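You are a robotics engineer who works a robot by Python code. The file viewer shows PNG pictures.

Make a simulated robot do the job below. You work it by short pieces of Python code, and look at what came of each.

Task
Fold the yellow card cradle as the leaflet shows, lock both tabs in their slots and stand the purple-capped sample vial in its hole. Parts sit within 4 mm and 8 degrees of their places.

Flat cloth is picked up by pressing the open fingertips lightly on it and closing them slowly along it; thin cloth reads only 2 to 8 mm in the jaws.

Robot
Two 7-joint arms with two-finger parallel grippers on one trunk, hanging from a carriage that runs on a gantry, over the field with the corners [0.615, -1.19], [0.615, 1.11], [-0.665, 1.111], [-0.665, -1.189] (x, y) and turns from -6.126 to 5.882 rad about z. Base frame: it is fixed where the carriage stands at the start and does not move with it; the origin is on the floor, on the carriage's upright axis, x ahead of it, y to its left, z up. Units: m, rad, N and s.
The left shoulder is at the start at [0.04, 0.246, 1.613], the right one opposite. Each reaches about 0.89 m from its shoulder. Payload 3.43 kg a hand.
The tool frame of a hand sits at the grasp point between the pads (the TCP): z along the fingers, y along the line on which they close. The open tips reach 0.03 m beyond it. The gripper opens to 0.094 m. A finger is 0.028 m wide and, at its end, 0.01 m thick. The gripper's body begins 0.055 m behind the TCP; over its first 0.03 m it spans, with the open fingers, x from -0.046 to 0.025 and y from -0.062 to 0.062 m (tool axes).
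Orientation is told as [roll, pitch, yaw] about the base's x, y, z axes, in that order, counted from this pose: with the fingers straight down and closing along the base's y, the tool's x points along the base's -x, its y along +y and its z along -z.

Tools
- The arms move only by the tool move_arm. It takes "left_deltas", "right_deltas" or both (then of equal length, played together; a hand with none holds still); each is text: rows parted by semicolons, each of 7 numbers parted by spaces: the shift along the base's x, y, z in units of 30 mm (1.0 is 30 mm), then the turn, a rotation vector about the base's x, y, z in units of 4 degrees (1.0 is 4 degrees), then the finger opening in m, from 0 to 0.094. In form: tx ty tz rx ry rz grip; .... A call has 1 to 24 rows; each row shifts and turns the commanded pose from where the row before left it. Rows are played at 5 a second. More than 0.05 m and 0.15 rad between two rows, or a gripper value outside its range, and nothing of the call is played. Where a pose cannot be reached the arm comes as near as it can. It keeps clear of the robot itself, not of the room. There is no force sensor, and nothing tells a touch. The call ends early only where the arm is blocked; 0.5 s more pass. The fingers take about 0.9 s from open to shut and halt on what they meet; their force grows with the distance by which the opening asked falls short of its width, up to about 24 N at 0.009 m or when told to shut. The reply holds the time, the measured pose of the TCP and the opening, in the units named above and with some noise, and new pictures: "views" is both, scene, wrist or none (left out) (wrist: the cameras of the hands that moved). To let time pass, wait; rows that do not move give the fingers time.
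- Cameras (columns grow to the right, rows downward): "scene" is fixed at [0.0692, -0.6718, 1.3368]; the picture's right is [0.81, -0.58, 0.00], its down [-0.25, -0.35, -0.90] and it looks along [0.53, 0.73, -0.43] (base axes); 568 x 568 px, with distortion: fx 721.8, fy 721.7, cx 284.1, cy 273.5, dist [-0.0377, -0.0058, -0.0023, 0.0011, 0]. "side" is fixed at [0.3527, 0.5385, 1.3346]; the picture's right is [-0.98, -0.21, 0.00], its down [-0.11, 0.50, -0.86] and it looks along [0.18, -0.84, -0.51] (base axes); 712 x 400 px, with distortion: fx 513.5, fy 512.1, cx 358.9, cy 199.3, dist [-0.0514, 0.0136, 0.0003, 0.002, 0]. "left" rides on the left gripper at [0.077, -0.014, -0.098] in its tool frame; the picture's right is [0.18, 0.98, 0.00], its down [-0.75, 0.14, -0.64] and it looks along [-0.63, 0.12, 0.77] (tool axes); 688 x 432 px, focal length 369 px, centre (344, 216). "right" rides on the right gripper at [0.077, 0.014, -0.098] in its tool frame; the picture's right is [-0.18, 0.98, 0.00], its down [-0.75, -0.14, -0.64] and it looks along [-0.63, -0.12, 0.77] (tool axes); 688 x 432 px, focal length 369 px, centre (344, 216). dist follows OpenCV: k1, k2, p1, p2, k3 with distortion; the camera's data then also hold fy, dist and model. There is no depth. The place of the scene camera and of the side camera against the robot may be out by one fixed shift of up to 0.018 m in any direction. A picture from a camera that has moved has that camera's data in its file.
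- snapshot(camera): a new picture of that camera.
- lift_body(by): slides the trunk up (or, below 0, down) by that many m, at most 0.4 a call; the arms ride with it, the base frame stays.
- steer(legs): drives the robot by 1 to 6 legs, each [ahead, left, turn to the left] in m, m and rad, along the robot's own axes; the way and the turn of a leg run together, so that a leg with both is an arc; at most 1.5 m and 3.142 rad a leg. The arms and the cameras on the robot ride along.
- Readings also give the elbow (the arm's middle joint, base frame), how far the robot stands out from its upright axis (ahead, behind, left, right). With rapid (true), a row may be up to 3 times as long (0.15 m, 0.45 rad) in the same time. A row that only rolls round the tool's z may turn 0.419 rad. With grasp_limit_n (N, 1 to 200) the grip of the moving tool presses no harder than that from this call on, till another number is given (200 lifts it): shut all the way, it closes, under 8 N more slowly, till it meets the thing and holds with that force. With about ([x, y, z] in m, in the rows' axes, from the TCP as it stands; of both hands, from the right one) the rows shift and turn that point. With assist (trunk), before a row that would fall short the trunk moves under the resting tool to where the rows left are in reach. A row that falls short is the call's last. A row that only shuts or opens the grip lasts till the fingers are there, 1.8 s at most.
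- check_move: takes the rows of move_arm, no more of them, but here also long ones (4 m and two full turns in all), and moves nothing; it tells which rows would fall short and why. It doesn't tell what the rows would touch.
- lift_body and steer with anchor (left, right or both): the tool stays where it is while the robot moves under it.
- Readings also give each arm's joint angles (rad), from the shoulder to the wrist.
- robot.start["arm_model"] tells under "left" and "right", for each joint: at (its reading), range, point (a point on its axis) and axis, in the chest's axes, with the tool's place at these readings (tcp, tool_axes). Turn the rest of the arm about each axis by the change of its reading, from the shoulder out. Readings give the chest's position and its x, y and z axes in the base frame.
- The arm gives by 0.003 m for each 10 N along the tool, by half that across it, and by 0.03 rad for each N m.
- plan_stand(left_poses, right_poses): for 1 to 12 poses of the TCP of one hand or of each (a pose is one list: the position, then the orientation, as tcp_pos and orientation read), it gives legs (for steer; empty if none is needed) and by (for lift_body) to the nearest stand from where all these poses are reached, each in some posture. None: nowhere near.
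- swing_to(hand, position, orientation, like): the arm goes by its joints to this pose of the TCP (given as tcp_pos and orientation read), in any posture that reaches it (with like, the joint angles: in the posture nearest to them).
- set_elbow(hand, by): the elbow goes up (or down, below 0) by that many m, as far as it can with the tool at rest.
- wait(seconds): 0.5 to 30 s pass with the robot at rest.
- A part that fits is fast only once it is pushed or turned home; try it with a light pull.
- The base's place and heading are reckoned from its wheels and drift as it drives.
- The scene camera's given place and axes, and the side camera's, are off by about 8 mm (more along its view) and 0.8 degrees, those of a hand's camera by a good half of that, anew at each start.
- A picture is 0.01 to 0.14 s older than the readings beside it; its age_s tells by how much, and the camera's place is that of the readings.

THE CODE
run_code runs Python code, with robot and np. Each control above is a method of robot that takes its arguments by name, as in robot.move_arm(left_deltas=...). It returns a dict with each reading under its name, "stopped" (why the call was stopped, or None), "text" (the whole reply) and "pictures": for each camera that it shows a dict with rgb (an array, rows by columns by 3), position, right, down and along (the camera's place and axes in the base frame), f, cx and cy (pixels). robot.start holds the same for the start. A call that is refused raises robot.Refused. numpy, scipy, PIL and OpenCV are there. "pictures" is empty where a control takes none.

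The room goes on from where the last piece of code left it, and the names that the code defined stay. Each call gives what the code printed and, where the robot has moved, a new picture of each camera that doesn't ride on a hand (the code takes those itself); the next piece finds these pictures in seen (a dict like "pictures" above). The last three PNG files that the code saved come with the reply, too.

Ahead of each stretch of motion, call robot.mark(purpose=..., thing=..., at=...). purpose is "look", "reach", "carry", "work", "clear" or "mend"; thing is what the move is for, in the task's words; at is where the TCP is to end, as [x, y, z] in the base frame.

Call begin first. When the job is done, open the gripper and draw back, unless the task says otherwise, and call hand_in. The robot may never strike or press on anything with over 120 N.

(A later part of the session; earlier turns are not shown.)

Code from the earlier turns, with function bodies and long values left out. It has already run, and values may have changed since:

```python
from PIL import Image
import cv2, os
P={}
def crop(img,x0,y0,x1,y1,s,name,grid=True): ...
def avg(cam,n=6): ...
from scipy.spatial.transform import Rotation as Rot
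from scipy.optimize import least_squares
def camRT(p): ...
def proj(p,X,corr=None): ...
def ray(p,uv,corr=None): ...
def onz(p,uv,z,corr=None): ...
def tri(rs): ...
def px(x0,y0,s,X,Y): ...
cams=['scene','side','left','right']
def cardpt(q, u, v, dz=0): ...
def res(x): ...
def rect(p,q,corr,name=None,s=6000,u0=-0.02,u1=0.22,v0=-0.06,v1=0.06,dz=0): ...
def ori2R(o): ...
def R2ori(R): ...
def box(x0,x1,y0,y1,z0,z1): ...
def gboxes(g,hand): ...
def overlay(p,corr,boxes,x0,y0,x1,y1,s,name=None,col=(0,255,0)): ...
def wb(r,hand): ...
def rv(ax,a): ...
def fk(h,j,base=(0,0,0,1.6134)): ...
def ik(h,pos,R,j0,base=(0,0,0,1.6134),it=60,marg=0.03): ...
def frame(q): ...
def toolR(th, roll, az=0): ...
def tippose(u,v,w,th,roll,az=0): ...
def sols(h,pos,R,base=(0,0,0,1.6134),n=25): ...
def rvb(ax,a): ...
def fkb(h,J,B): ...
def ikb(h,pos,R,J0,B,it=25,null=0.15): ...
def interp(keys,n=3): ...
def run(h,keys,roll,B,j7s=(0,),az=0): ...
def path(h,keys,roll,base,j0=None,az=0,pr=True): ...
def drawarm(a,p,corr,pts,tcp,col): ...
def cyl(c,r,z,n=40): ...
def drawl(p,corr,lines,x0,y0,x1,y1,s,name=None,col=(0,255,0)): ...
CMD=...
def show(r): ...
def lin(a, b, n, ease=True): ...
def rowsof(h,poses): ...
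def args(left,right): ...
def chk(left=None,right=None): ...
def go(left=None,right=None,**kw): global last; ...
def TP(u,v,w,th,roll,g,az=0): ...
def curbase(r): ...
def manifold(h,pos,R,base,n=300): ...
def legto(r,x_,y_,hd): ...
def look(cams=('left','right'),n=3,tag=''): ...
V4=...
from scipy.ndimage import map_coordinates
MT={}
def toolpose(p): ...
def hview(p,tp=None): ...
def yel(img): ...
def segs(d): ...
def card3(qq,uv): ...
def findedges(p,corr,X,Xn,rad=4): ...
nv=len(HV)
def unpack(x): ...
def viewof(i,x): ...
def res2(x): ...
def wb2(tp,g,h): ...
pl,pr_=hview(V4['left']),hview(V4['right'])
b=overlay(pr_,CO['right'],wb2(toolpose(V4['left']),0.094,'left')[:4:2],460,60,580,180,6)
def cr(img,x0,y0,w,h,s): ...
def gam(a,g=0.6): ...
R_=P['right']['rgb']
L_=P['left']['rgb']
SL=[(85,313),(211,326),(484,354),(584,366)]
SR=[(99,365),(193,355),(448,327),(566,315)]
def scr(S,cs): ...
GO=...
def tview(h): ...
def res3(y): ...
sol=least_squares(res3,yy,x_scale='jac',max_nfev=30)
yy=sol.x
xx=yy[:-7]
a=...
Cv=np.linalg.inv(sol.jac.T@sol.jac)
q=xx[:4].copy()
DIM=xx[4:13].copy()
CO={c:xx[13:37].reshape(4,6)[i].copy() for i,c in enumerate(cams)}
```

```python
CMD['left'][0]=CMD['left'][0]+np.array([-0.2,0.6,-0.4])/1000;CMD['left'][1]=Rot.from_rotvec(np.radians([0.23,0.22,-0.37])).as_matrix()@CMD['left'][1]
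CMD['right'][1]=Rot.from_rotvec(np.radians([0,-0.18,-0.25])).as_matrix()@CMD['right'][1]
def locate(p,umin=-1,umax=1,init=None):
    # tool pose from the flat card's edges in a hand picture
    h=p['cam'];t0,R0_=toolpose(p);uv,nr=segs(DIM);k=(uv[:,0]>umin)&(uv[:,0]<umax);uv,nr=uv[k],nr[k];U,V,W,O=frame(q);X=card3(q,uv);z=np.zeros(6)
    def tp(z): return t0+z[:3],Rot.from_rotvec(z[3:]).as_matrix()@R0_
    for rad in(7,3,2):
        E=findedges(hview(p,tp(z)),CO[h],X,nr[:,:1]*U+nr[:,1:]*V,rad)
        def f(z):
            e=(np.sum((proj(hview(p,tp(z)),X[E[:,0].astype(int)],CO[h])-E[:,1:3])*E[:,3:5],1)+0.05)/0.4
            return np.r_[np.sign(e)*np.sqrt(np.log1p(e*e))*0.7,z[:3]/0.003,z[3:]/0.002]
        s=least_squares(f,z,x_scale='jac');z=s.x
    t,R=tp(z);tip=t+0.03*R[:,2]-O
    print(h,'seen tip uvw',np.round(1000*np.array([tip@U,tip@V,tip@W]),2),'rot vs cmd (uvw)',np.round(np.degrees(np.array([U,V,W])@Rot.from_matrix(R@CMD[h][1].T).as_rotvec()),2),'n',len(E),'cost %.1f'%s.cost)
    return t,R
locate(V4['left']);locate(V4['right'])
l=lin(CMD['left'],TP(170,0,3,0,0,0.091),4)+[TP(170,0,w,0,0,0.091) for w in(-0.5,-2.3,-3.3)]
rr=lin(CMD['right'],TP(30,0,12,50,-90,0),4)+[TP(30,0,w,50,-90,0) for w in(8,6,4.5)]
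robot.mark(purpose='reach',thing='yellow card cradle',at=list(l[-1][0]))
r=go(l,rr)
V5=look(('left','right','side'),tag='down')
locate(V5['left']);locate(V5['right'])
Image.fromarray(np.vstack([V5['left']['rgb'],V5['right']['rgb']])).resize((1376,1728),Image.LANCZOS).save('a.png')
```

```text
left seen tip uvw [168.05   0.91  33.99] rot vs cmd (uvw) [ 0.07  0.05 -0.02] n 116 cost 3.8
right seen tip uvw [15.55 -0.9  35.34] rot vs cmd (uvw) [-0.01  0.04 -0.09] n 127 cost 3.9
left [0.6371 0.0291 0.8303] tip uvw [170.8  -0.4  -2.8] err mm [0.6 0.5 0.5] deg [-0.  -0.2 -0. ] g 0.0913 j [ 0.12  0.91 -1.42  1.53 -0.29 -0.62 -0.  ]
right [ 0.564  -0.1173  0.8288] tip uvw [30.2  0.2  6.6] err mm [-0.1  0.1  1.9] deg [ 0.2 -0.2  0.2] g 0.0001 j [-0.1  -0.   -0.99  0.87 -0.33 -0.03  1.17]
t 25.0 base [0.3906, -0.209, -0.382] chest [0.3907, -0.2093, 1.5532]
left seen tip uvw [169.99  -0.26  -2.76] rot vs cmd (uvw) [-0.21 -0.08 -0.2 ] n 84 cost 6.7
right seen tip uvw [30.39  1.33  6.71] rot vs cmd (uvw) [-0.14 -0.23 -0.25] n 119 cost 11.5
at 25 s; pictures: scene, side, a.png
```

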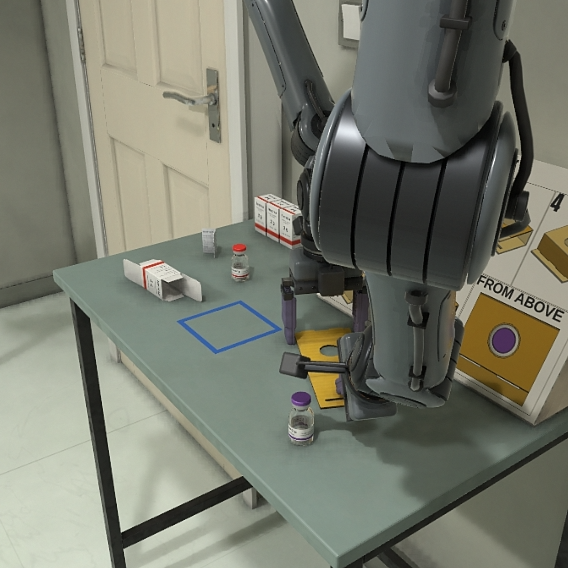

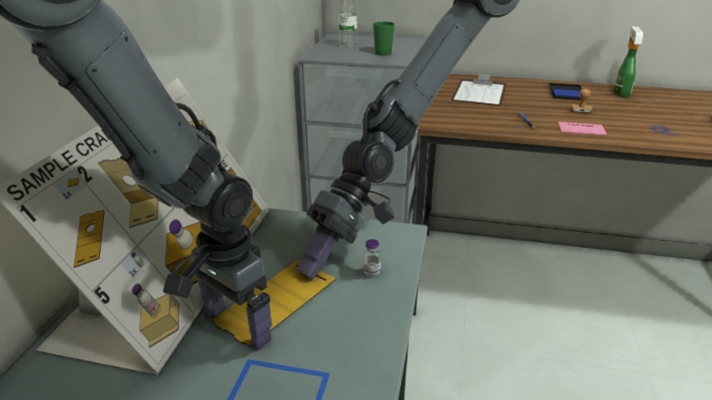

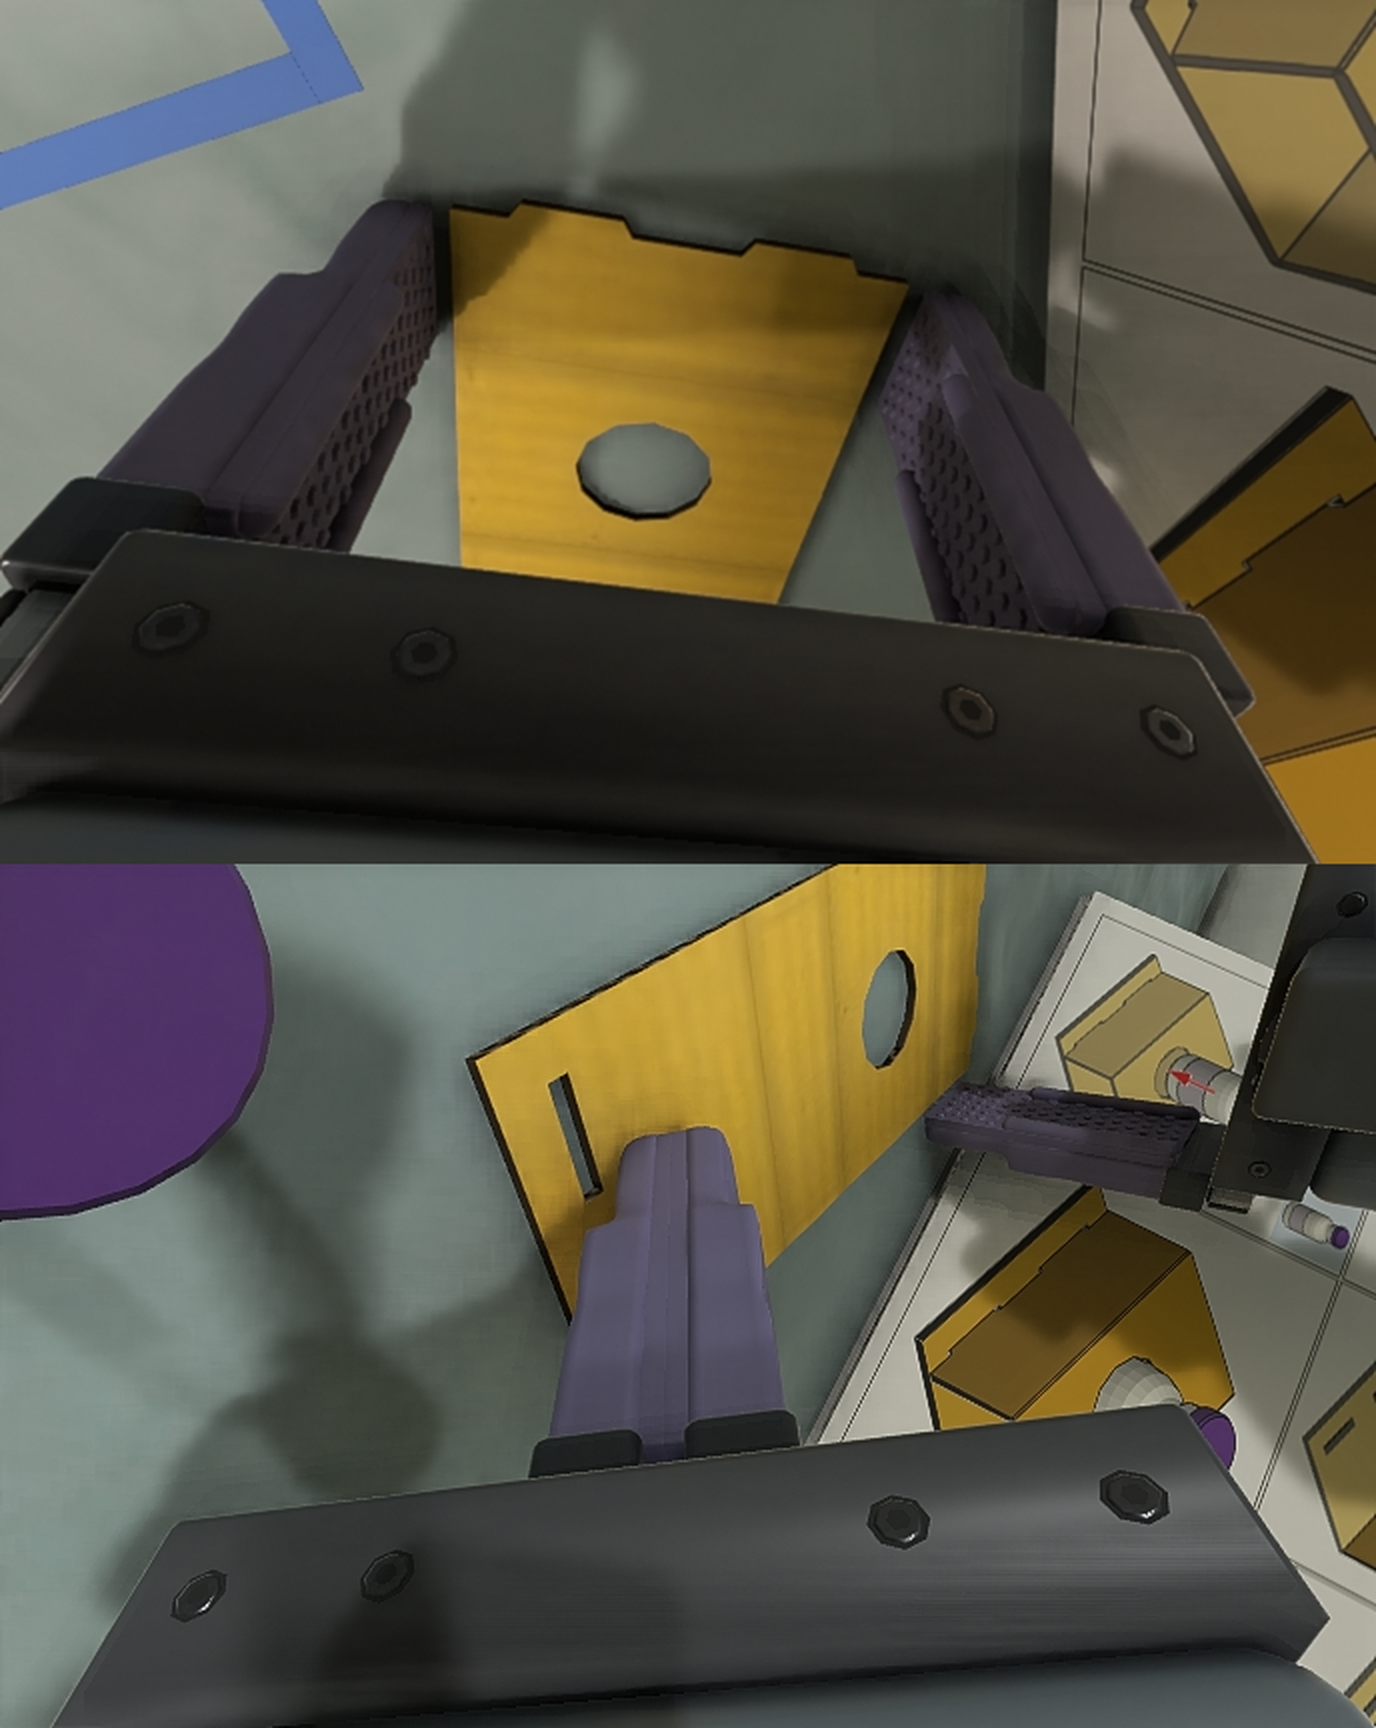

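```python
def rotabout(pose,u,w,deg,du=0,dw=0,g=None):
    U,V,W,O=frame(q);c=O+(u*U+w*W)/1000;Rr=rv(-V,np.radians(deg))
    return (c+Rr@(pose[0]-c)+(du*U+dw*W)/1000,Rr@pose[1],pose[2] if g is None else g)
def ease(n): s=np.arange(1,n+1)/n;return 0.4*s+0.6*(1-np.cos(np.pi*s))/2
robot.mark(purpose='reach',thing='yellow card cradle',at=list(CMD['left'][0]))
r=go([(CMD['left'][0],CMD['left'][1],0.077)],grasp_limit_n=15)
G1=TP(170.1,0,-2.8,0,0,0.077)
arc=[rotabout(G1,69.2,-1.4,46*s) for s in ease(16)]
chk(arc)
V6=look(('left','right'),tag='pinch');locate(V6['left']);
Image.fromarray(V6['left']['rgb']).resize((1376,864),Image.LANCZOS).save('a.png')
```

```text
left [0.6372 0.0292 0.8304] tip uvw [170.9  -0.4  -2.7] err mm [0.7 0.6 0.6] deg [ 0.1 -0.  -0.1] g 0.0833 j [ 0.12  0.91 -1.42  1.53 -0.29 -0.62 -0.  ]
right [ 0.5641 -0.1172  0.8288] tip uvw [30.3  0.2  6.5] err mm [-0.   0.2  1.9] deg [ 0.1 -0.   0.2] g 0.0001 j [-0.1  -0.   -0.99  0.87 -0.33 -0.03  1.17]
t 26.1 base [0.3906, -0.209, -0.382] chest [0.3906, -0.2092, 1.5531]
every row is in reach
left seen tip uvw [170.03  -0.04  -2.67] rot vs cmd (uvw) [-0.05 -0.05 -0.26] n 82 cost 6.8
at 26 s; pictures: scene, side, a.png
```

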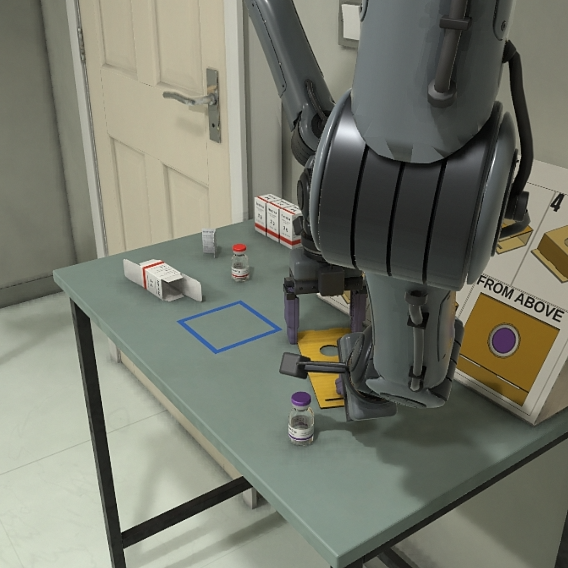

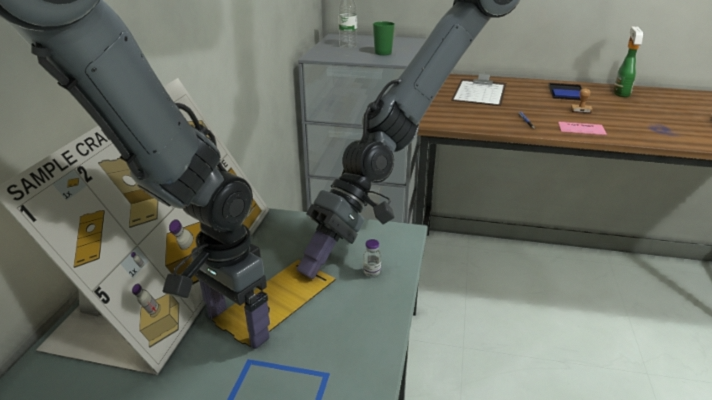

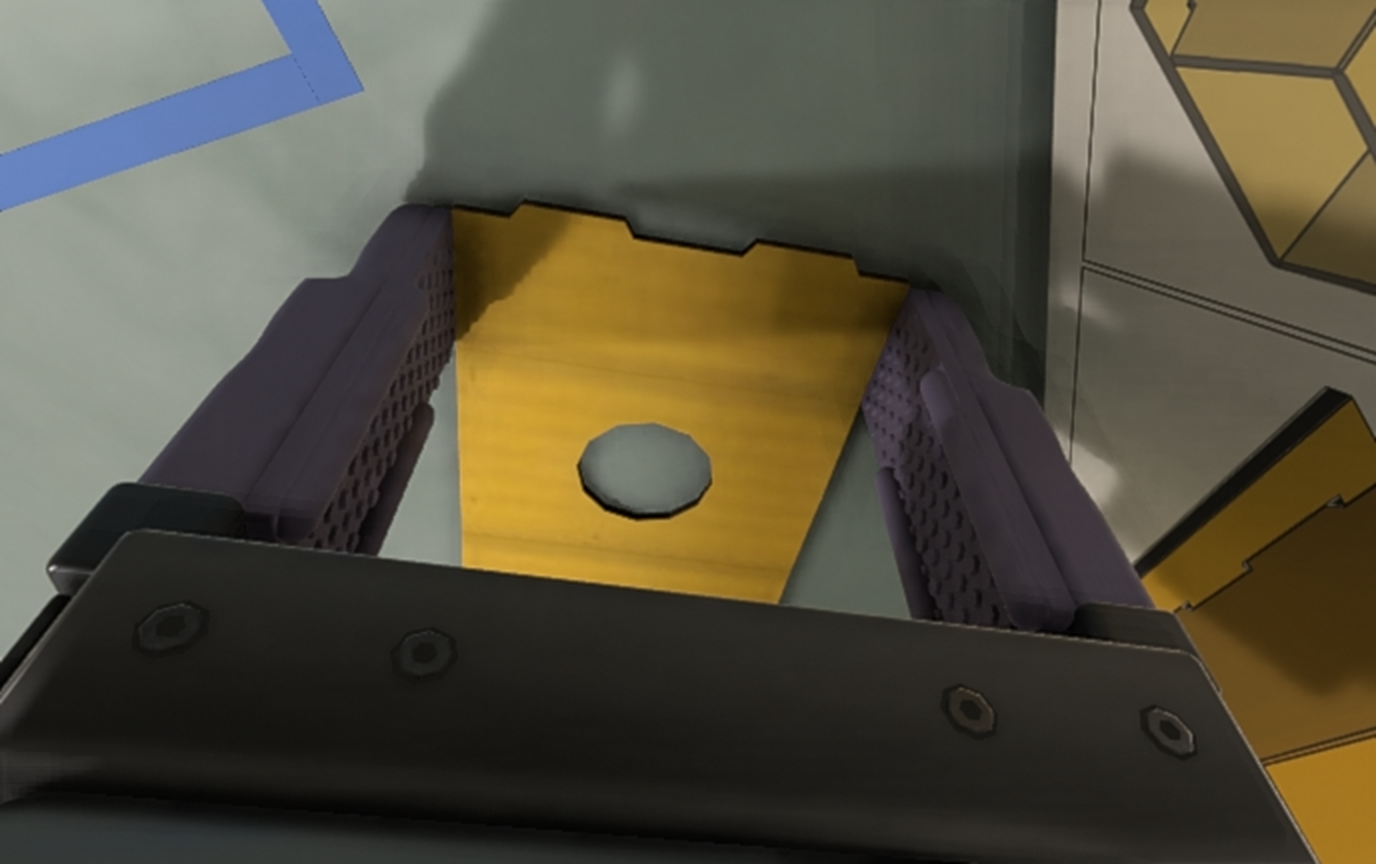

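```python
def pics(tag,name='a.png',side=(170,170,400,370)):
    V_=look(('left','right','side'),tag=tag)
    s=cv2.resize(V_['side']['rgb'][side[1]:side[3],side[0]:side[2]],(994,864),interpolation=cv2.INTER_CUBIC)
    top=np.hstack([np.vstack([V_['left']['rgb'],V_['right']['rgb']]),s])
    Image.fromarray(top).save(name);return V_
arc=[rotabout(G1,69.2,-1.4,24*s) for s in ease(8)]
robot.mark(purpose='work',thing='yellow card cradle',at=list(arc[-1][0]))
r=go(arc)
V7=pics('lift24');locate(V7['right'],umax=0.066);
```

```text
left [0.6283 0.0105 0.8687] tip uvw [162.5  -0.7  38.3] err mm [ 0.8  0.  -0.1] deg [ 0.3 -0.1 -0.1] g 0.0832 j [ 0.1   0.78 -1.38  1.63 -0.45 -1.27  0.14]
right [ 0.5643 -0.117   0.8278] tip uvw [30.6  0.1  5.5] err mm [0.2 0.4 0.9] deg [ 0.2 -0.1  0.2] g 0.0001 j [-0.1  -0.   -0.99  0.87 -0.33 -0.03  1.17]
t 28.1 base [0.3906, -0.209, -0.382] chest [0.3907, -0.2093, 1.5532]
right seen tip uvw [30.77  1.31  6.27] rot vs cmd (uvw) [-0.04 -0.34  0.02] n 39 cost 1.7
at 28 s; pictures: scene, side, a.png
```

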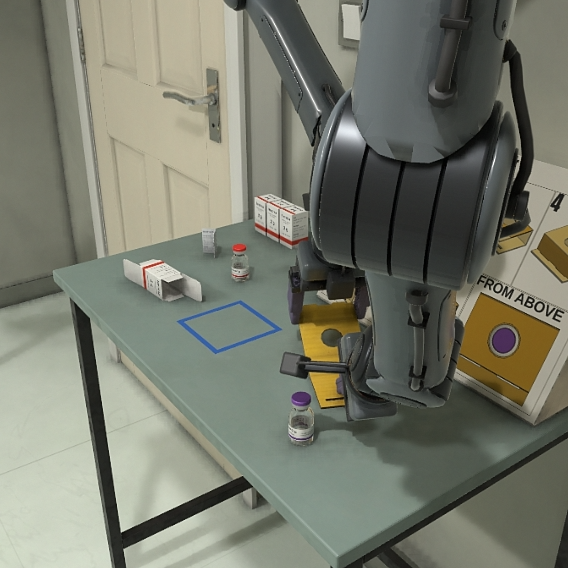

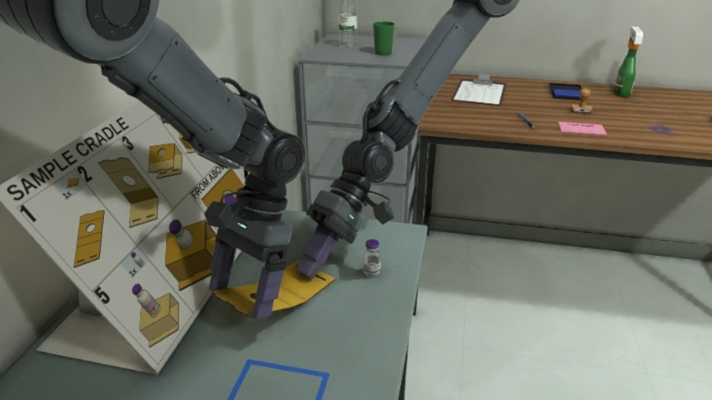

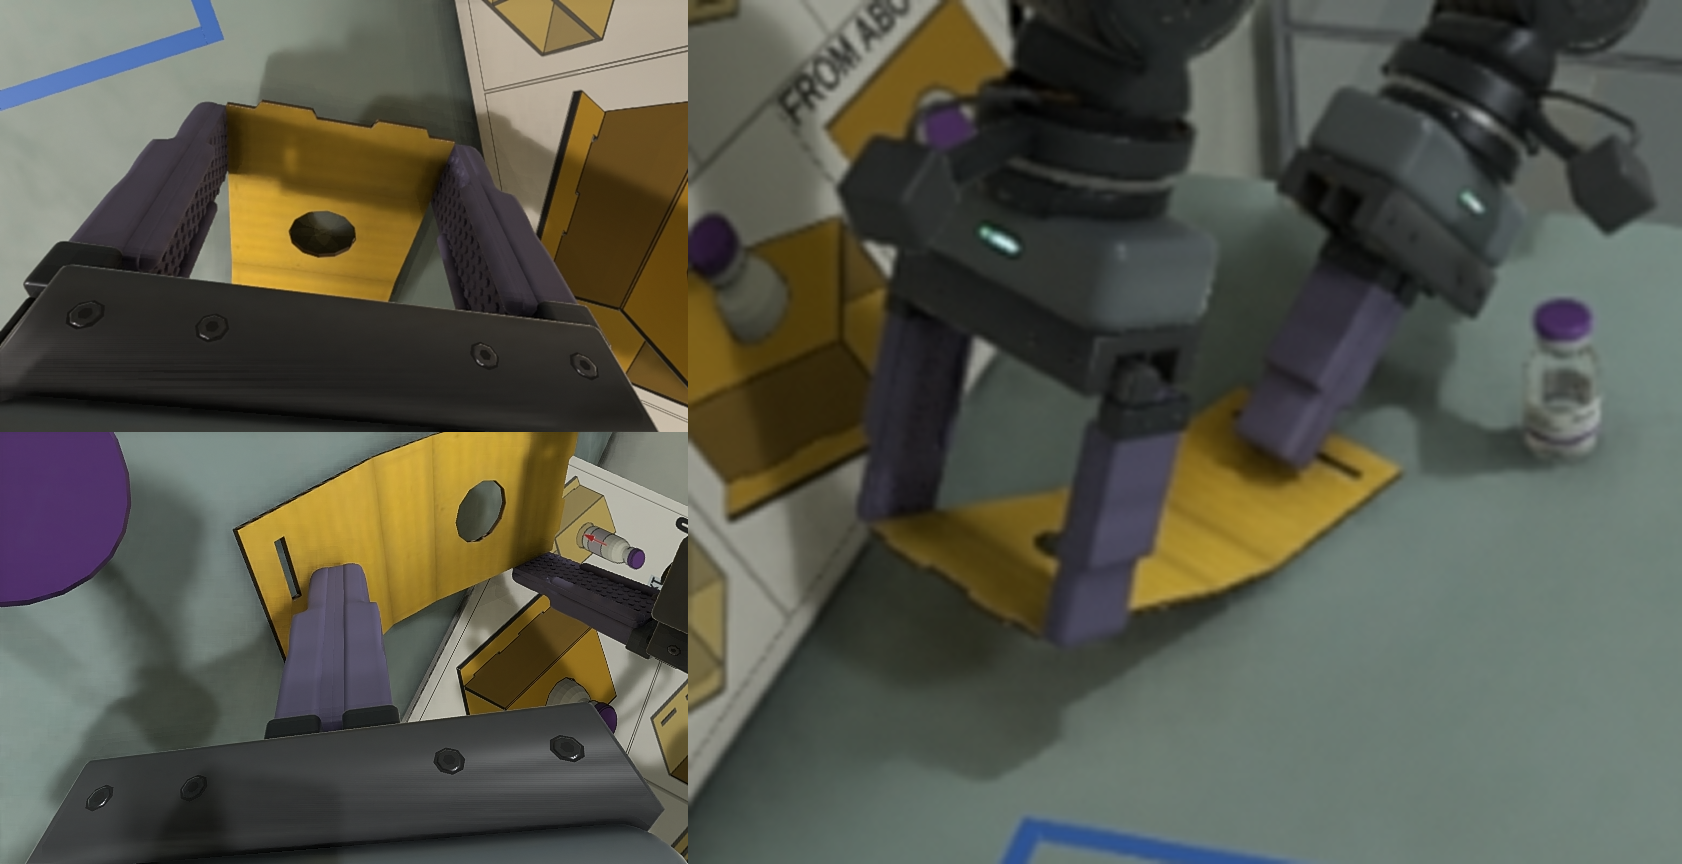

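```python
HU=[69.2,100.6,156.4];TH=2.8
def cardmap(pts,ang,qq=None):
    # pts: (u,v,n) mm, n from the mid-plane toward the inner face
    U,V,W,O=frame(q if qq is None else qq);pts=np.atleast_2d(np.array(pts,float));out=[]
    ph=np.radians(np.r_[0,np.cumsum(ang)]);st=[0]+HU;org=[np.array([0,-TH/2])]
    for i in range(3): org.append(org[-1]+(st[i+1]-st[i])*np.array([np.cos(ph[i]),np.sin(ph[i])]))
    i=np.searchsorted(HU,pts[:,0]);org=np.array(org);s=pts[:,0]-np.array(st)[i];c,sn=np.cos(ph[i]),np.sin(ph[i])
    uu=org[i,0]+s*c-pts[:,2]*sn;ww=org[i,1]+s*sn+pts[:,2]*c
    return O+(uu[:,None]*U+pts[:,1:2]*V+ww[:,None]*W)/1000
def cardlines(ang,qq=None,ns=(1.4,-1.4)):
    w=41.76;L=[];e=1e-3
    for n in ns:
        us=[0,HU[0]-e,HU[0]+e,HU[1]-e,HU[1]+e,HU[2]-e,HU[2]+e,185.4]
        o=[(u,w,n) for u in us]+[(185.4,31.8,n),(188.3,29.8,n),(188.3,12,n),(185.4,10,n),(185.4,-10,n),(188.3,-12,n),(188.3,-29.8,n),(185.4,-31.8,n)]+[(u,-w,n) for u in us[::-1]]+[(0,w,n)]
        L.append(o);L.append([(128.5+15.7*np.cos(a),15.7*np.sin(a),n) for a in np.arange(13)*np.pi/6])
    for s in(1,-1): L.append([(11.3,s*9.1,1.4),(16,s*9.1,1.4),(16,s*32.7,1.4),(11.3,s*32.7,1.4),(11.3,s*9.1,1.4)])
    return [cardmap(l,ang,qq) for l in L]
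def vv(p): return hview(p) if p['cam'] in('left','right') else p
def ovl(V_,ang,qq=None,name='b.png',side=(220,200,370,330),extra=[]):
    L=cardlines(ang,qq)+extra
    a=drawl(vv(V_['right']),CO['right'],L,200,0,600,300,3);b=drawl(V_['side'],CO['side'],L,*side,7)
    b=cv2.resize(b,(int(b.shape[1]*900/b.shape[0]),900))
    Image.fromarray(np.hstack([a,b])).save(name)
arc=[rotabout(G1,69.2,-1.4,24+22*s) for s in ease(8)]
robot.mark(purpose='work',thing='yellow card cradle',at=list(arc[-1][0]))
r=go(arc)
V8=pics('lift46');ovl(V8,[43,5,-2])
```

```text
left [ 0.6151 -0.016   0.8944] tip uvw [142.1  -0.5  70.5] err mm [1.4 1.4 0.3] deg [-0.   0.1  0.2] g 0.0829 j [ 0.04  0.55 -1.3   1.51 -0.48 -1.77  0.13]
right [ 0.5643 -0.1168  0.8278] tip uvw [30.7  0.2  5.5] err mm [0.2 0.6 0.9] deg [ 0.2 -0.2  0.2] g 0.0001 j [-0.1  -0.   -0.99  0.87 -0.33 -0.03  1.17]
t 30.1 base [0.3906, -0.209, -0.382] chest [0.3909, -0.2093, 1.5532]
at 30 s; pictures: scene, side, a.png
```

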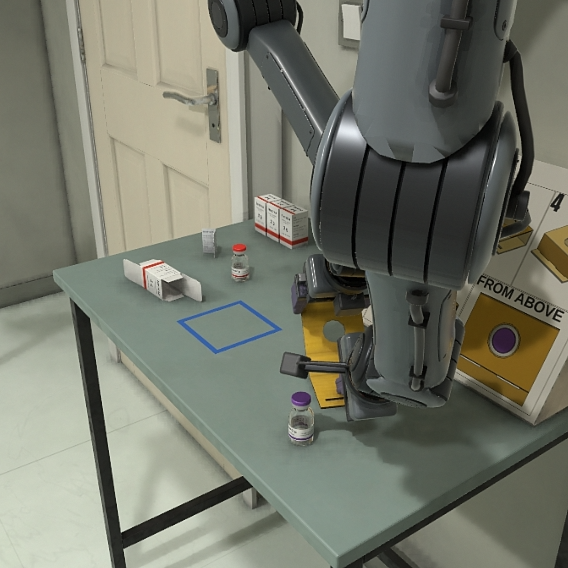

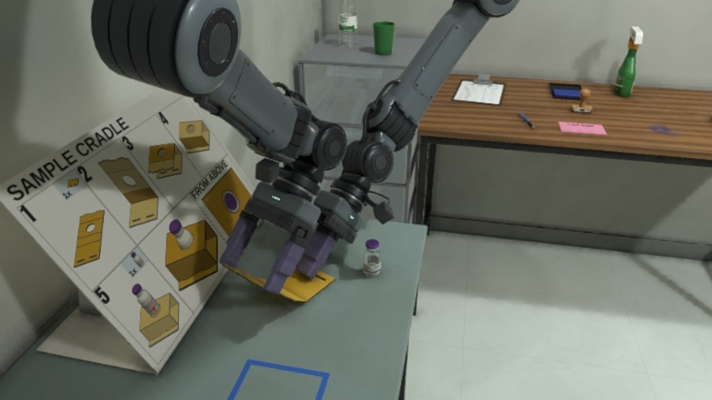

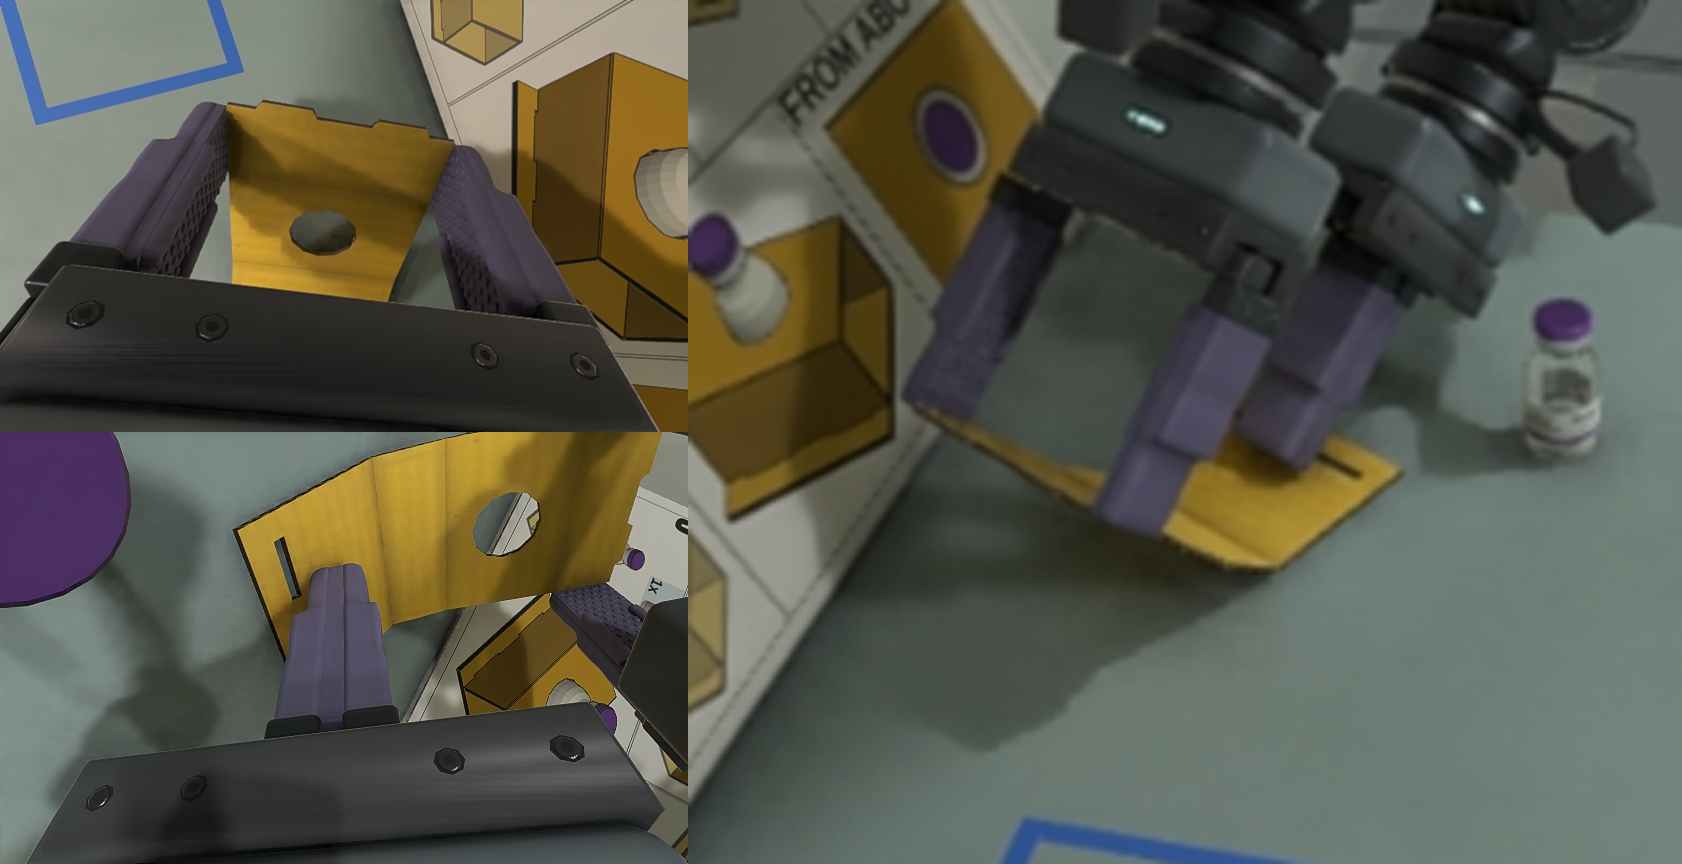

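```python
robot.mark(purpose='clear',thing='yellow card cradle',at=list(CMD['left'][0]))
r=go([(CMD['left'][0],CMD['left'][1],0.094)])
V9=pics('rel46')
```

```text
left [ 0.6139 -0.0172  0.8954] tip uvw [140.5  -0.   71.5] err mm [0.2 0.2 1.3] deg [-0.   0.1  0.2] g 0.0939 j [ 0.04  0.55 -1.3   1.52 -0.48 -1.77  0.13]
right [ 0.5642 -0.117   0.8276] tip uvw [30.5  0.2  5.3] err mm [0.1 0.4 0.7] deg [ 0.2 -0.2  0.2] g 0.0001 j [-0.1  -0.   -0.99  0.87 -0.33 -0.02  1.17]
t 31.1 base [0.3906, -0.209, -0.382] chest [0.3907, -0.2093, 1.5532]
at 31 s; pictures: scene, side, a.png
```

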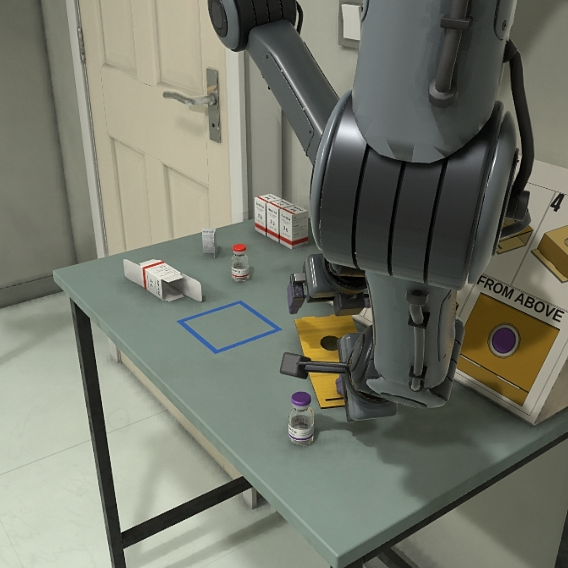

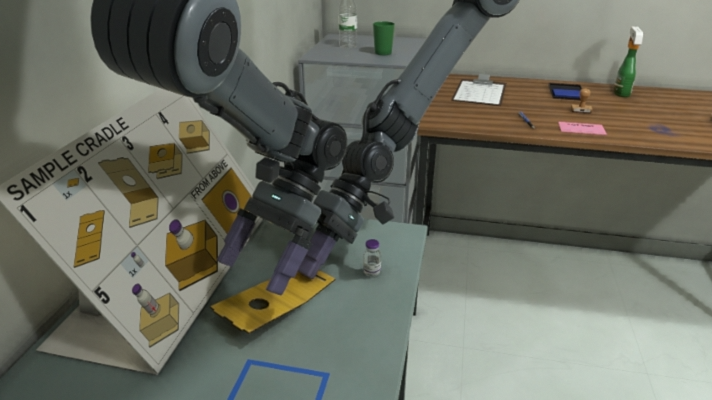

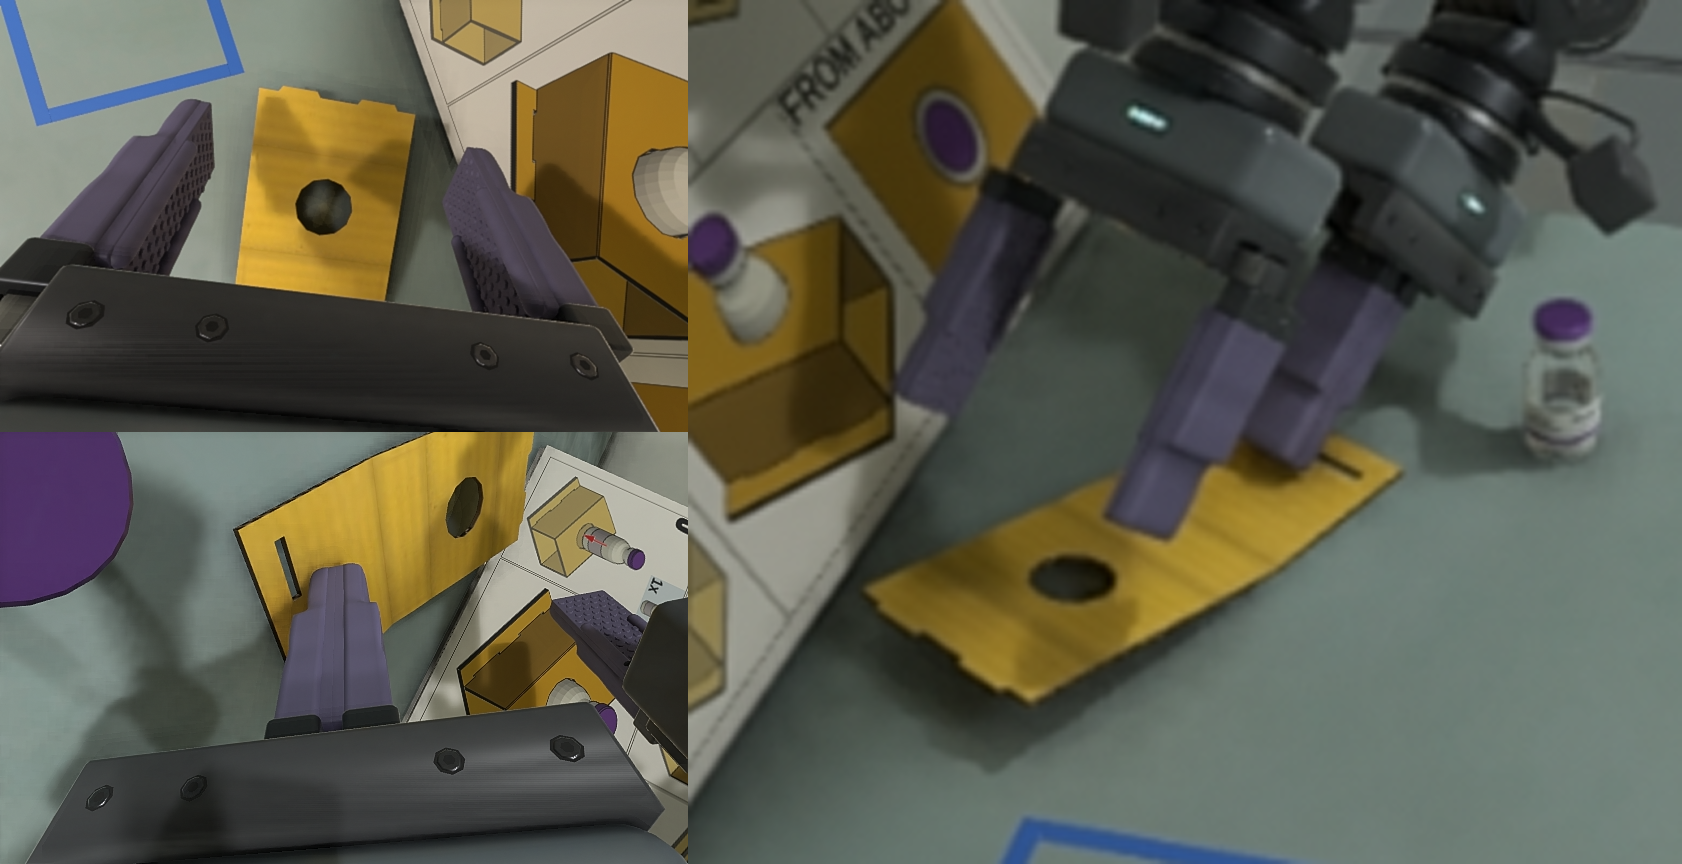

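```python
def fitang(V_,ang,qq=None,camsel=('left','right','side'),free=False,rads=(8,4,2),n=1.4,pr=True):
    uv,nr=segs(DIM);uv=uv*1000;z=np.r_[ang,0,0,0,np.zeros(12)].astype(float);q0=(q if qq is None else qq).copy()
    def qof(z): return q0+np.r_[z[3]/1000,z[4]/1000,z[5]/100,0]
    def cor(c,z): return CO[c]+(np.r_[z[6:9]/1000,z[9:12]/1000] if c=='left' else np.r_[z[12:15]/1000,z[15:18]/1000] if c=='right' else 0)
    for rad in rads:
        Es={};Ns={}
        for c in camsel:
            p=vv(V_[c]);Xa=cardmap(np.c_[uv,np.zeros(len(uv))],z[:3],qof(z));Nn=(cardmap(np.c_[uv,np.ones(len(uv))],z[:3],qof(z))-Xa)*1000
            dv=p['position']-Xa;cs=np.sum(Nn*dv,1)/np.linalg.norm(dv,axis=1);sg=np.sign(cs)*1.4;Ns[c]=sg
            X=cardmap(np.c_[uv,sg],z[:3],qof(z));Xn=(cardmap(np.c_[uv+0.01*nr,sg],z[:3],qof(z))-X)*1e5
            E=findedges2(p,cor(c,z),X,Xn,Nn,rad)
            Es[c]=E[np.abs(cs[E[:,0].astype(int)])>0.2] if len(E) else E
        def f(z):
            r=[]
            for c in camsel:
                E=Es[c]
                if len(E)==0: continue
                i=E[:,0].astype(int);e=np.sum((proj(vv_[c],cardmap(np.c_[uv[i],Ns[c][i]],z[:3],qof(z)),cor(c,z))-E[:,1:3])*E[:,3:5],1)/0.5
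                r.append(np.sign(e)*np.sqrt(np.log1p(e*e))*0.7)
            return np.r_[np.concatenate(r),z[3:6]/(5 if free else 0.2),z[6:]/np.tile([.6,.6,.6,1.2,1.2,1.2],2),(z[:3]-ang)/30]
        vv_={c:vv(V_[c]) for c in camsel}
        s=least_squares(f,z,x_scale='jac',max_nfev=30);z=s.x
    if pr: print('angles',np.round(z[:3],1),'base shift',np.round(z[3:6],2),'n',{c:len(Es[c]) for c in Es},'cost %.1f'%s.cost,'sd',np.round(np.sqrt(np.diag(np.linalg.inv(s.jac.T@s.jac)))[:3],1))
    return z[:3],qof(z)
def findedges2(p,corr,X,Xn,Nn,rad=4):
    a=proj(p,X,corr);C=yel(p['rgb']);rgb=p['rgb'].astype(float)
    tg=proj(p,X+0.001*np.cross(Xn,Nn),corr)-a;n=np.c_[-tg[:,1],tg[:,0]];n/=np.linalg.norm(n,axis=1)[:,None]
    n*=np.sign(np.sum(n*(proj(p,X+0.001*Xn,corr)-a),1))[:,None]
    ts=np.arange(-rad-3,rad+3.01,0.25);out=[];H,Wd=C.shape
    for i in range(len(a)):
        xy=a[i]+ts[:,None]*n[i]
        if xy.min()<1 or xy[:,0].max()>Wd-2 or xy[:,1].max()>H-2: continue
        c=map_coordinates(C,[xy[:,1],xy[:,0]],order=1);hi=c[:8].mean()
        if hi<35: continue
        k=np.argmax(c<0.55*hi)
        if k<10 or k>len(ts)-8: continue
        col=[map_coordinates(rgb[...,j],[xy[k+6:k+8,1],xy[k+6:k+8,0]],order=1).mean() for j in range(3)]
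        if col[2]>col[1]+2 and col[2]>35: continue
        t=ts[k-1]+0.25*(c[k-1]-0.55*hi)/(c[k-1]-c[k]);out.append((i,*(a[i]+t*n[i]),*n[i]))
    return np.array(out)
fitang(V7,[21,4,-1]);fitang(V8,[43,5,-2]);a9,_=fitang(V9,[10,0,0]);ovl(V9,a9)
```

```text
angles [19.3  7.1 -3.7] base shift [ 0.47 -0.12  0.34] n {'left': 86, 'right': 112, 'side': 93} cost 39.5 sd [0.4 0.7 0.7]
angles [37.9 11.7 -3.7] base shift [ 0.31 -0.01  0.43] n {'left': 86, 'right': 116, 'side': 27} cost 31.2 sd [0.6 0.8 0.8]
angles [12.3 -0.4 -0.6] base shift [ 0.5  -0.02  0.35] n {'left': 98, 'right': 122, 'side': 128} cost 34.5 sd [0.4 0.7 0.7]
at 31 s; pictures: none, as the robot has not moved
```

```python
def surf(b,n=5):
    lo,hi=b.min(0),b.max(0);g=np.array(np.meshgrid(*[np.linspace(lo[i],hi[i],n) for i in range(3)])).reshape(3,-1).T;return g
def gpts(pose,h):
    B=gboxes(pose[2],h);pts=[surf(b) for b in B[:6]]
    a=np.linspace(0,2*np.pi,17)
    for z,rr_ in((-.11,.036),(-.14,.038),(-.165,.045),(-.19,.058),(-.215,.05)): pts.append(np.c_[rr_*np.cos(a),rr_*np.sin(a),np.full(17,z)])
    Rc,tc=MT[h];cube=surf(box(-.013,.013,-.013,.013,-.027,-.001),3)@Rc+tc+Rc.T@CO[h][:3];pts.append(cube)
    return [p@pose[1].T+pose[0] for p in pts]
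def clear(pose,h):
    G_=gpts(pose,h);A=np.vstack(G_);nf=np.vstack(G_[4:])
    d=(0.7048-A[:,0])*0.873+(A[:,2]-0.8036)*0.488;dy=np.maximum(A[:,1]-0.134,0)
    leaf=np.where(dy>0,np.hypot(np.maximum(d,0),dy),d).min()
    def vial(c): 
        rr_=np.hypot(A[:,0]-c[0],A[:,1]-c[1])-0.015;dz=A[:,2]-0.861;return np.hypot(np.maximum(rr_,0),np.maximum(dz,0)).min()
    return np.round(1000*np.array([np.vstack(G_[:4])[:,2].min()-0.8003,nf[:,2].min()-0.8003,leaf,vial((0.644,0.267)),vial((0.47,-0.138))]))
def corner(rad,ang,v,th,g):
    t=np.radians(th);a=np.radians(ang);c=np.array([69.2+rad*np.cos(a),-1.4+rad*np.sin(a)])
    tip=c+13.5*np.array([np.cos(t),np.sin(t)]);return TP(tip[0],v,tip[1],th,0,g)
from scipy.interpolate import PchipInterpolator
def spline(keys,n,ts=None):
    keys=np.array(keys,float);ts=np.linspace(0,1,len(keys)) if ts is None else np.array(ts)/ts[-1]
    return PchipInterpolator(ts,keys)(np.arange(1,n+1)/n)
tr=[TP(u,v,w,th,0,g) for u,v,w,th,g in spline([(140.5,0,71,46,.094),(165,6,74,15,.075),(190,12,62,-20,.05),(200,12,32,-43,.04),(199.5,12,9.5,-47,.04)],20,[0,1,2,3,3.8])]
for p in tr[::2]+[tr[-1]]: print(clear(p,'left'))
chk(tr)
PK=[(122.5,9.8,12,-47,.04),(108,11.5,12,-47,.04),(97,21,11,-48,.04),(84,37,9,-50,.04),(69,55,6,-53,.04),(57,75,3,-56,.04),(49,97,1,-58,.04),(47,119,0,-60,.04)]
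pu=[corner(*k) for k in spline(PK,24,[0,1,2,3,4,5,6,7.3])]
print('push')
for p in pu[::2]: print(clear(p,'left'))
```

```text
[ 66. 114.  62. 221. 112.]
[ 70. 133.  62. 211. 138.]
[ 73. 150.  62. 201. 165.]
[ 74. 158.  61. 190. 195.]
[ 67. 149.  59. 149. 211.]
[ 58. 132.  55. 111. 218.]
[ 45. 103.  45.  73. 225.]
[ 30.  70.  30.  50. 230.]
[ 18.  50.  21.  47. 230.]
[  7.  34.  14.  46. 231.]
[  2.  28.  12.  46. 230.]
every row is in reach
push
[  2.  28.  13.  48. 225.]
[  3.  29.  17.  52. 216.]
[  8.  34.  23.  57. 208.]
[ 18.  41.  30.  64. 198.]
[ 28.  48.  39.  75. 184.]
[ 34.  50.  43.  88. 169.]
[ 36.  47.  42. 103. 152.]
[ 35.  41.  43. 113. 138.]
[ 33.  34.  44. 116. 125.]
[ 28.  26.  44. 121. 113.]
[ 24.  19.  43. 122. 104.]
[ 21.  12.  41. 123.  97.]
at 31 s; pictures: scene, side
```

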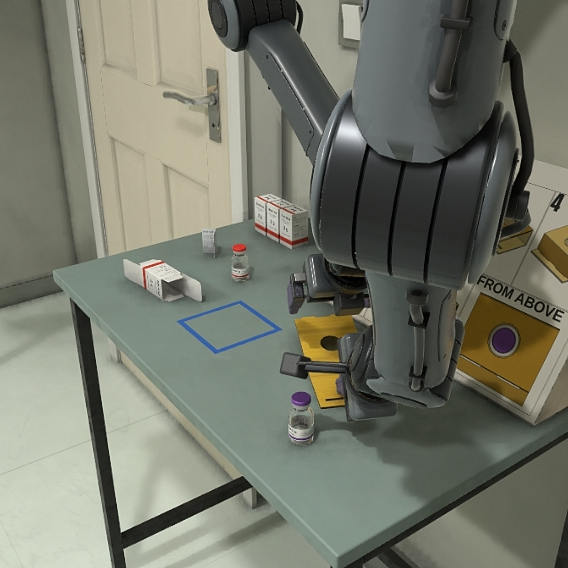

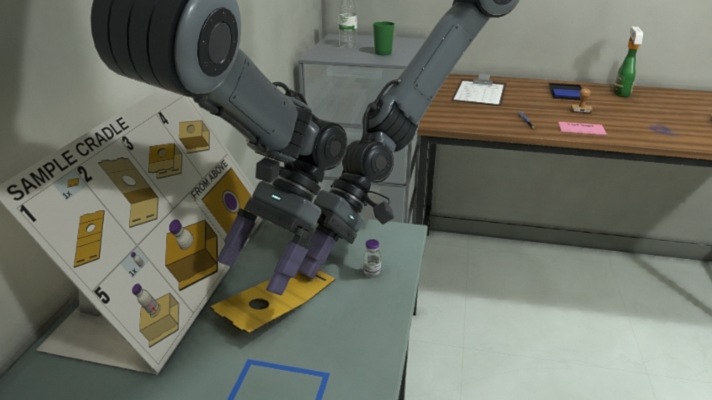

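```python
robot.mark(purpose='reach',thing='yellow card cradle',at=list(tr[-1][0]))
r=go(tr)
print(r['left_elbow'])
V10=pics('scoop0',side=(130,170,360,370));a10,_=fitang(V10,a9)
chk(pu)
```

```text
left [0.6495 0.0794 0.8336] tip uvw [199.4  10.8  10. ] err mm [ 1.  -0.6  0.6] deg [0.2 0.  0.2] g 0.0402 j [ 0.13  0.86 -1.36  0.89 -0.49  0.74 -0.27]
right [ 0.5641 -0.1174  0.8276] tip uvw [30.1  0.1  5.3] err mm [-0.   0.   0.7] deg [ 0.2 -0.2  0.2] g 0.0001 j [-0.1  -0.   -0.99  0.87 -0.33 -0.03  1.17]
t 35.6 base [0.3906, -0.209, -0.382] chest [0.3907, -0.2093, 1.5532]
[0.6425, 0.2109, 1.312]
angles [12.5 -0.4 -0.7] base shift [ 0.45 -0.17  0.29] n {'left': 0, 'right': 118, 'side': 143} cost 26.8 sd [0.5 0.7 0.7]
every row is in reach
at 36 s; pictures: scene, side, a.png
```

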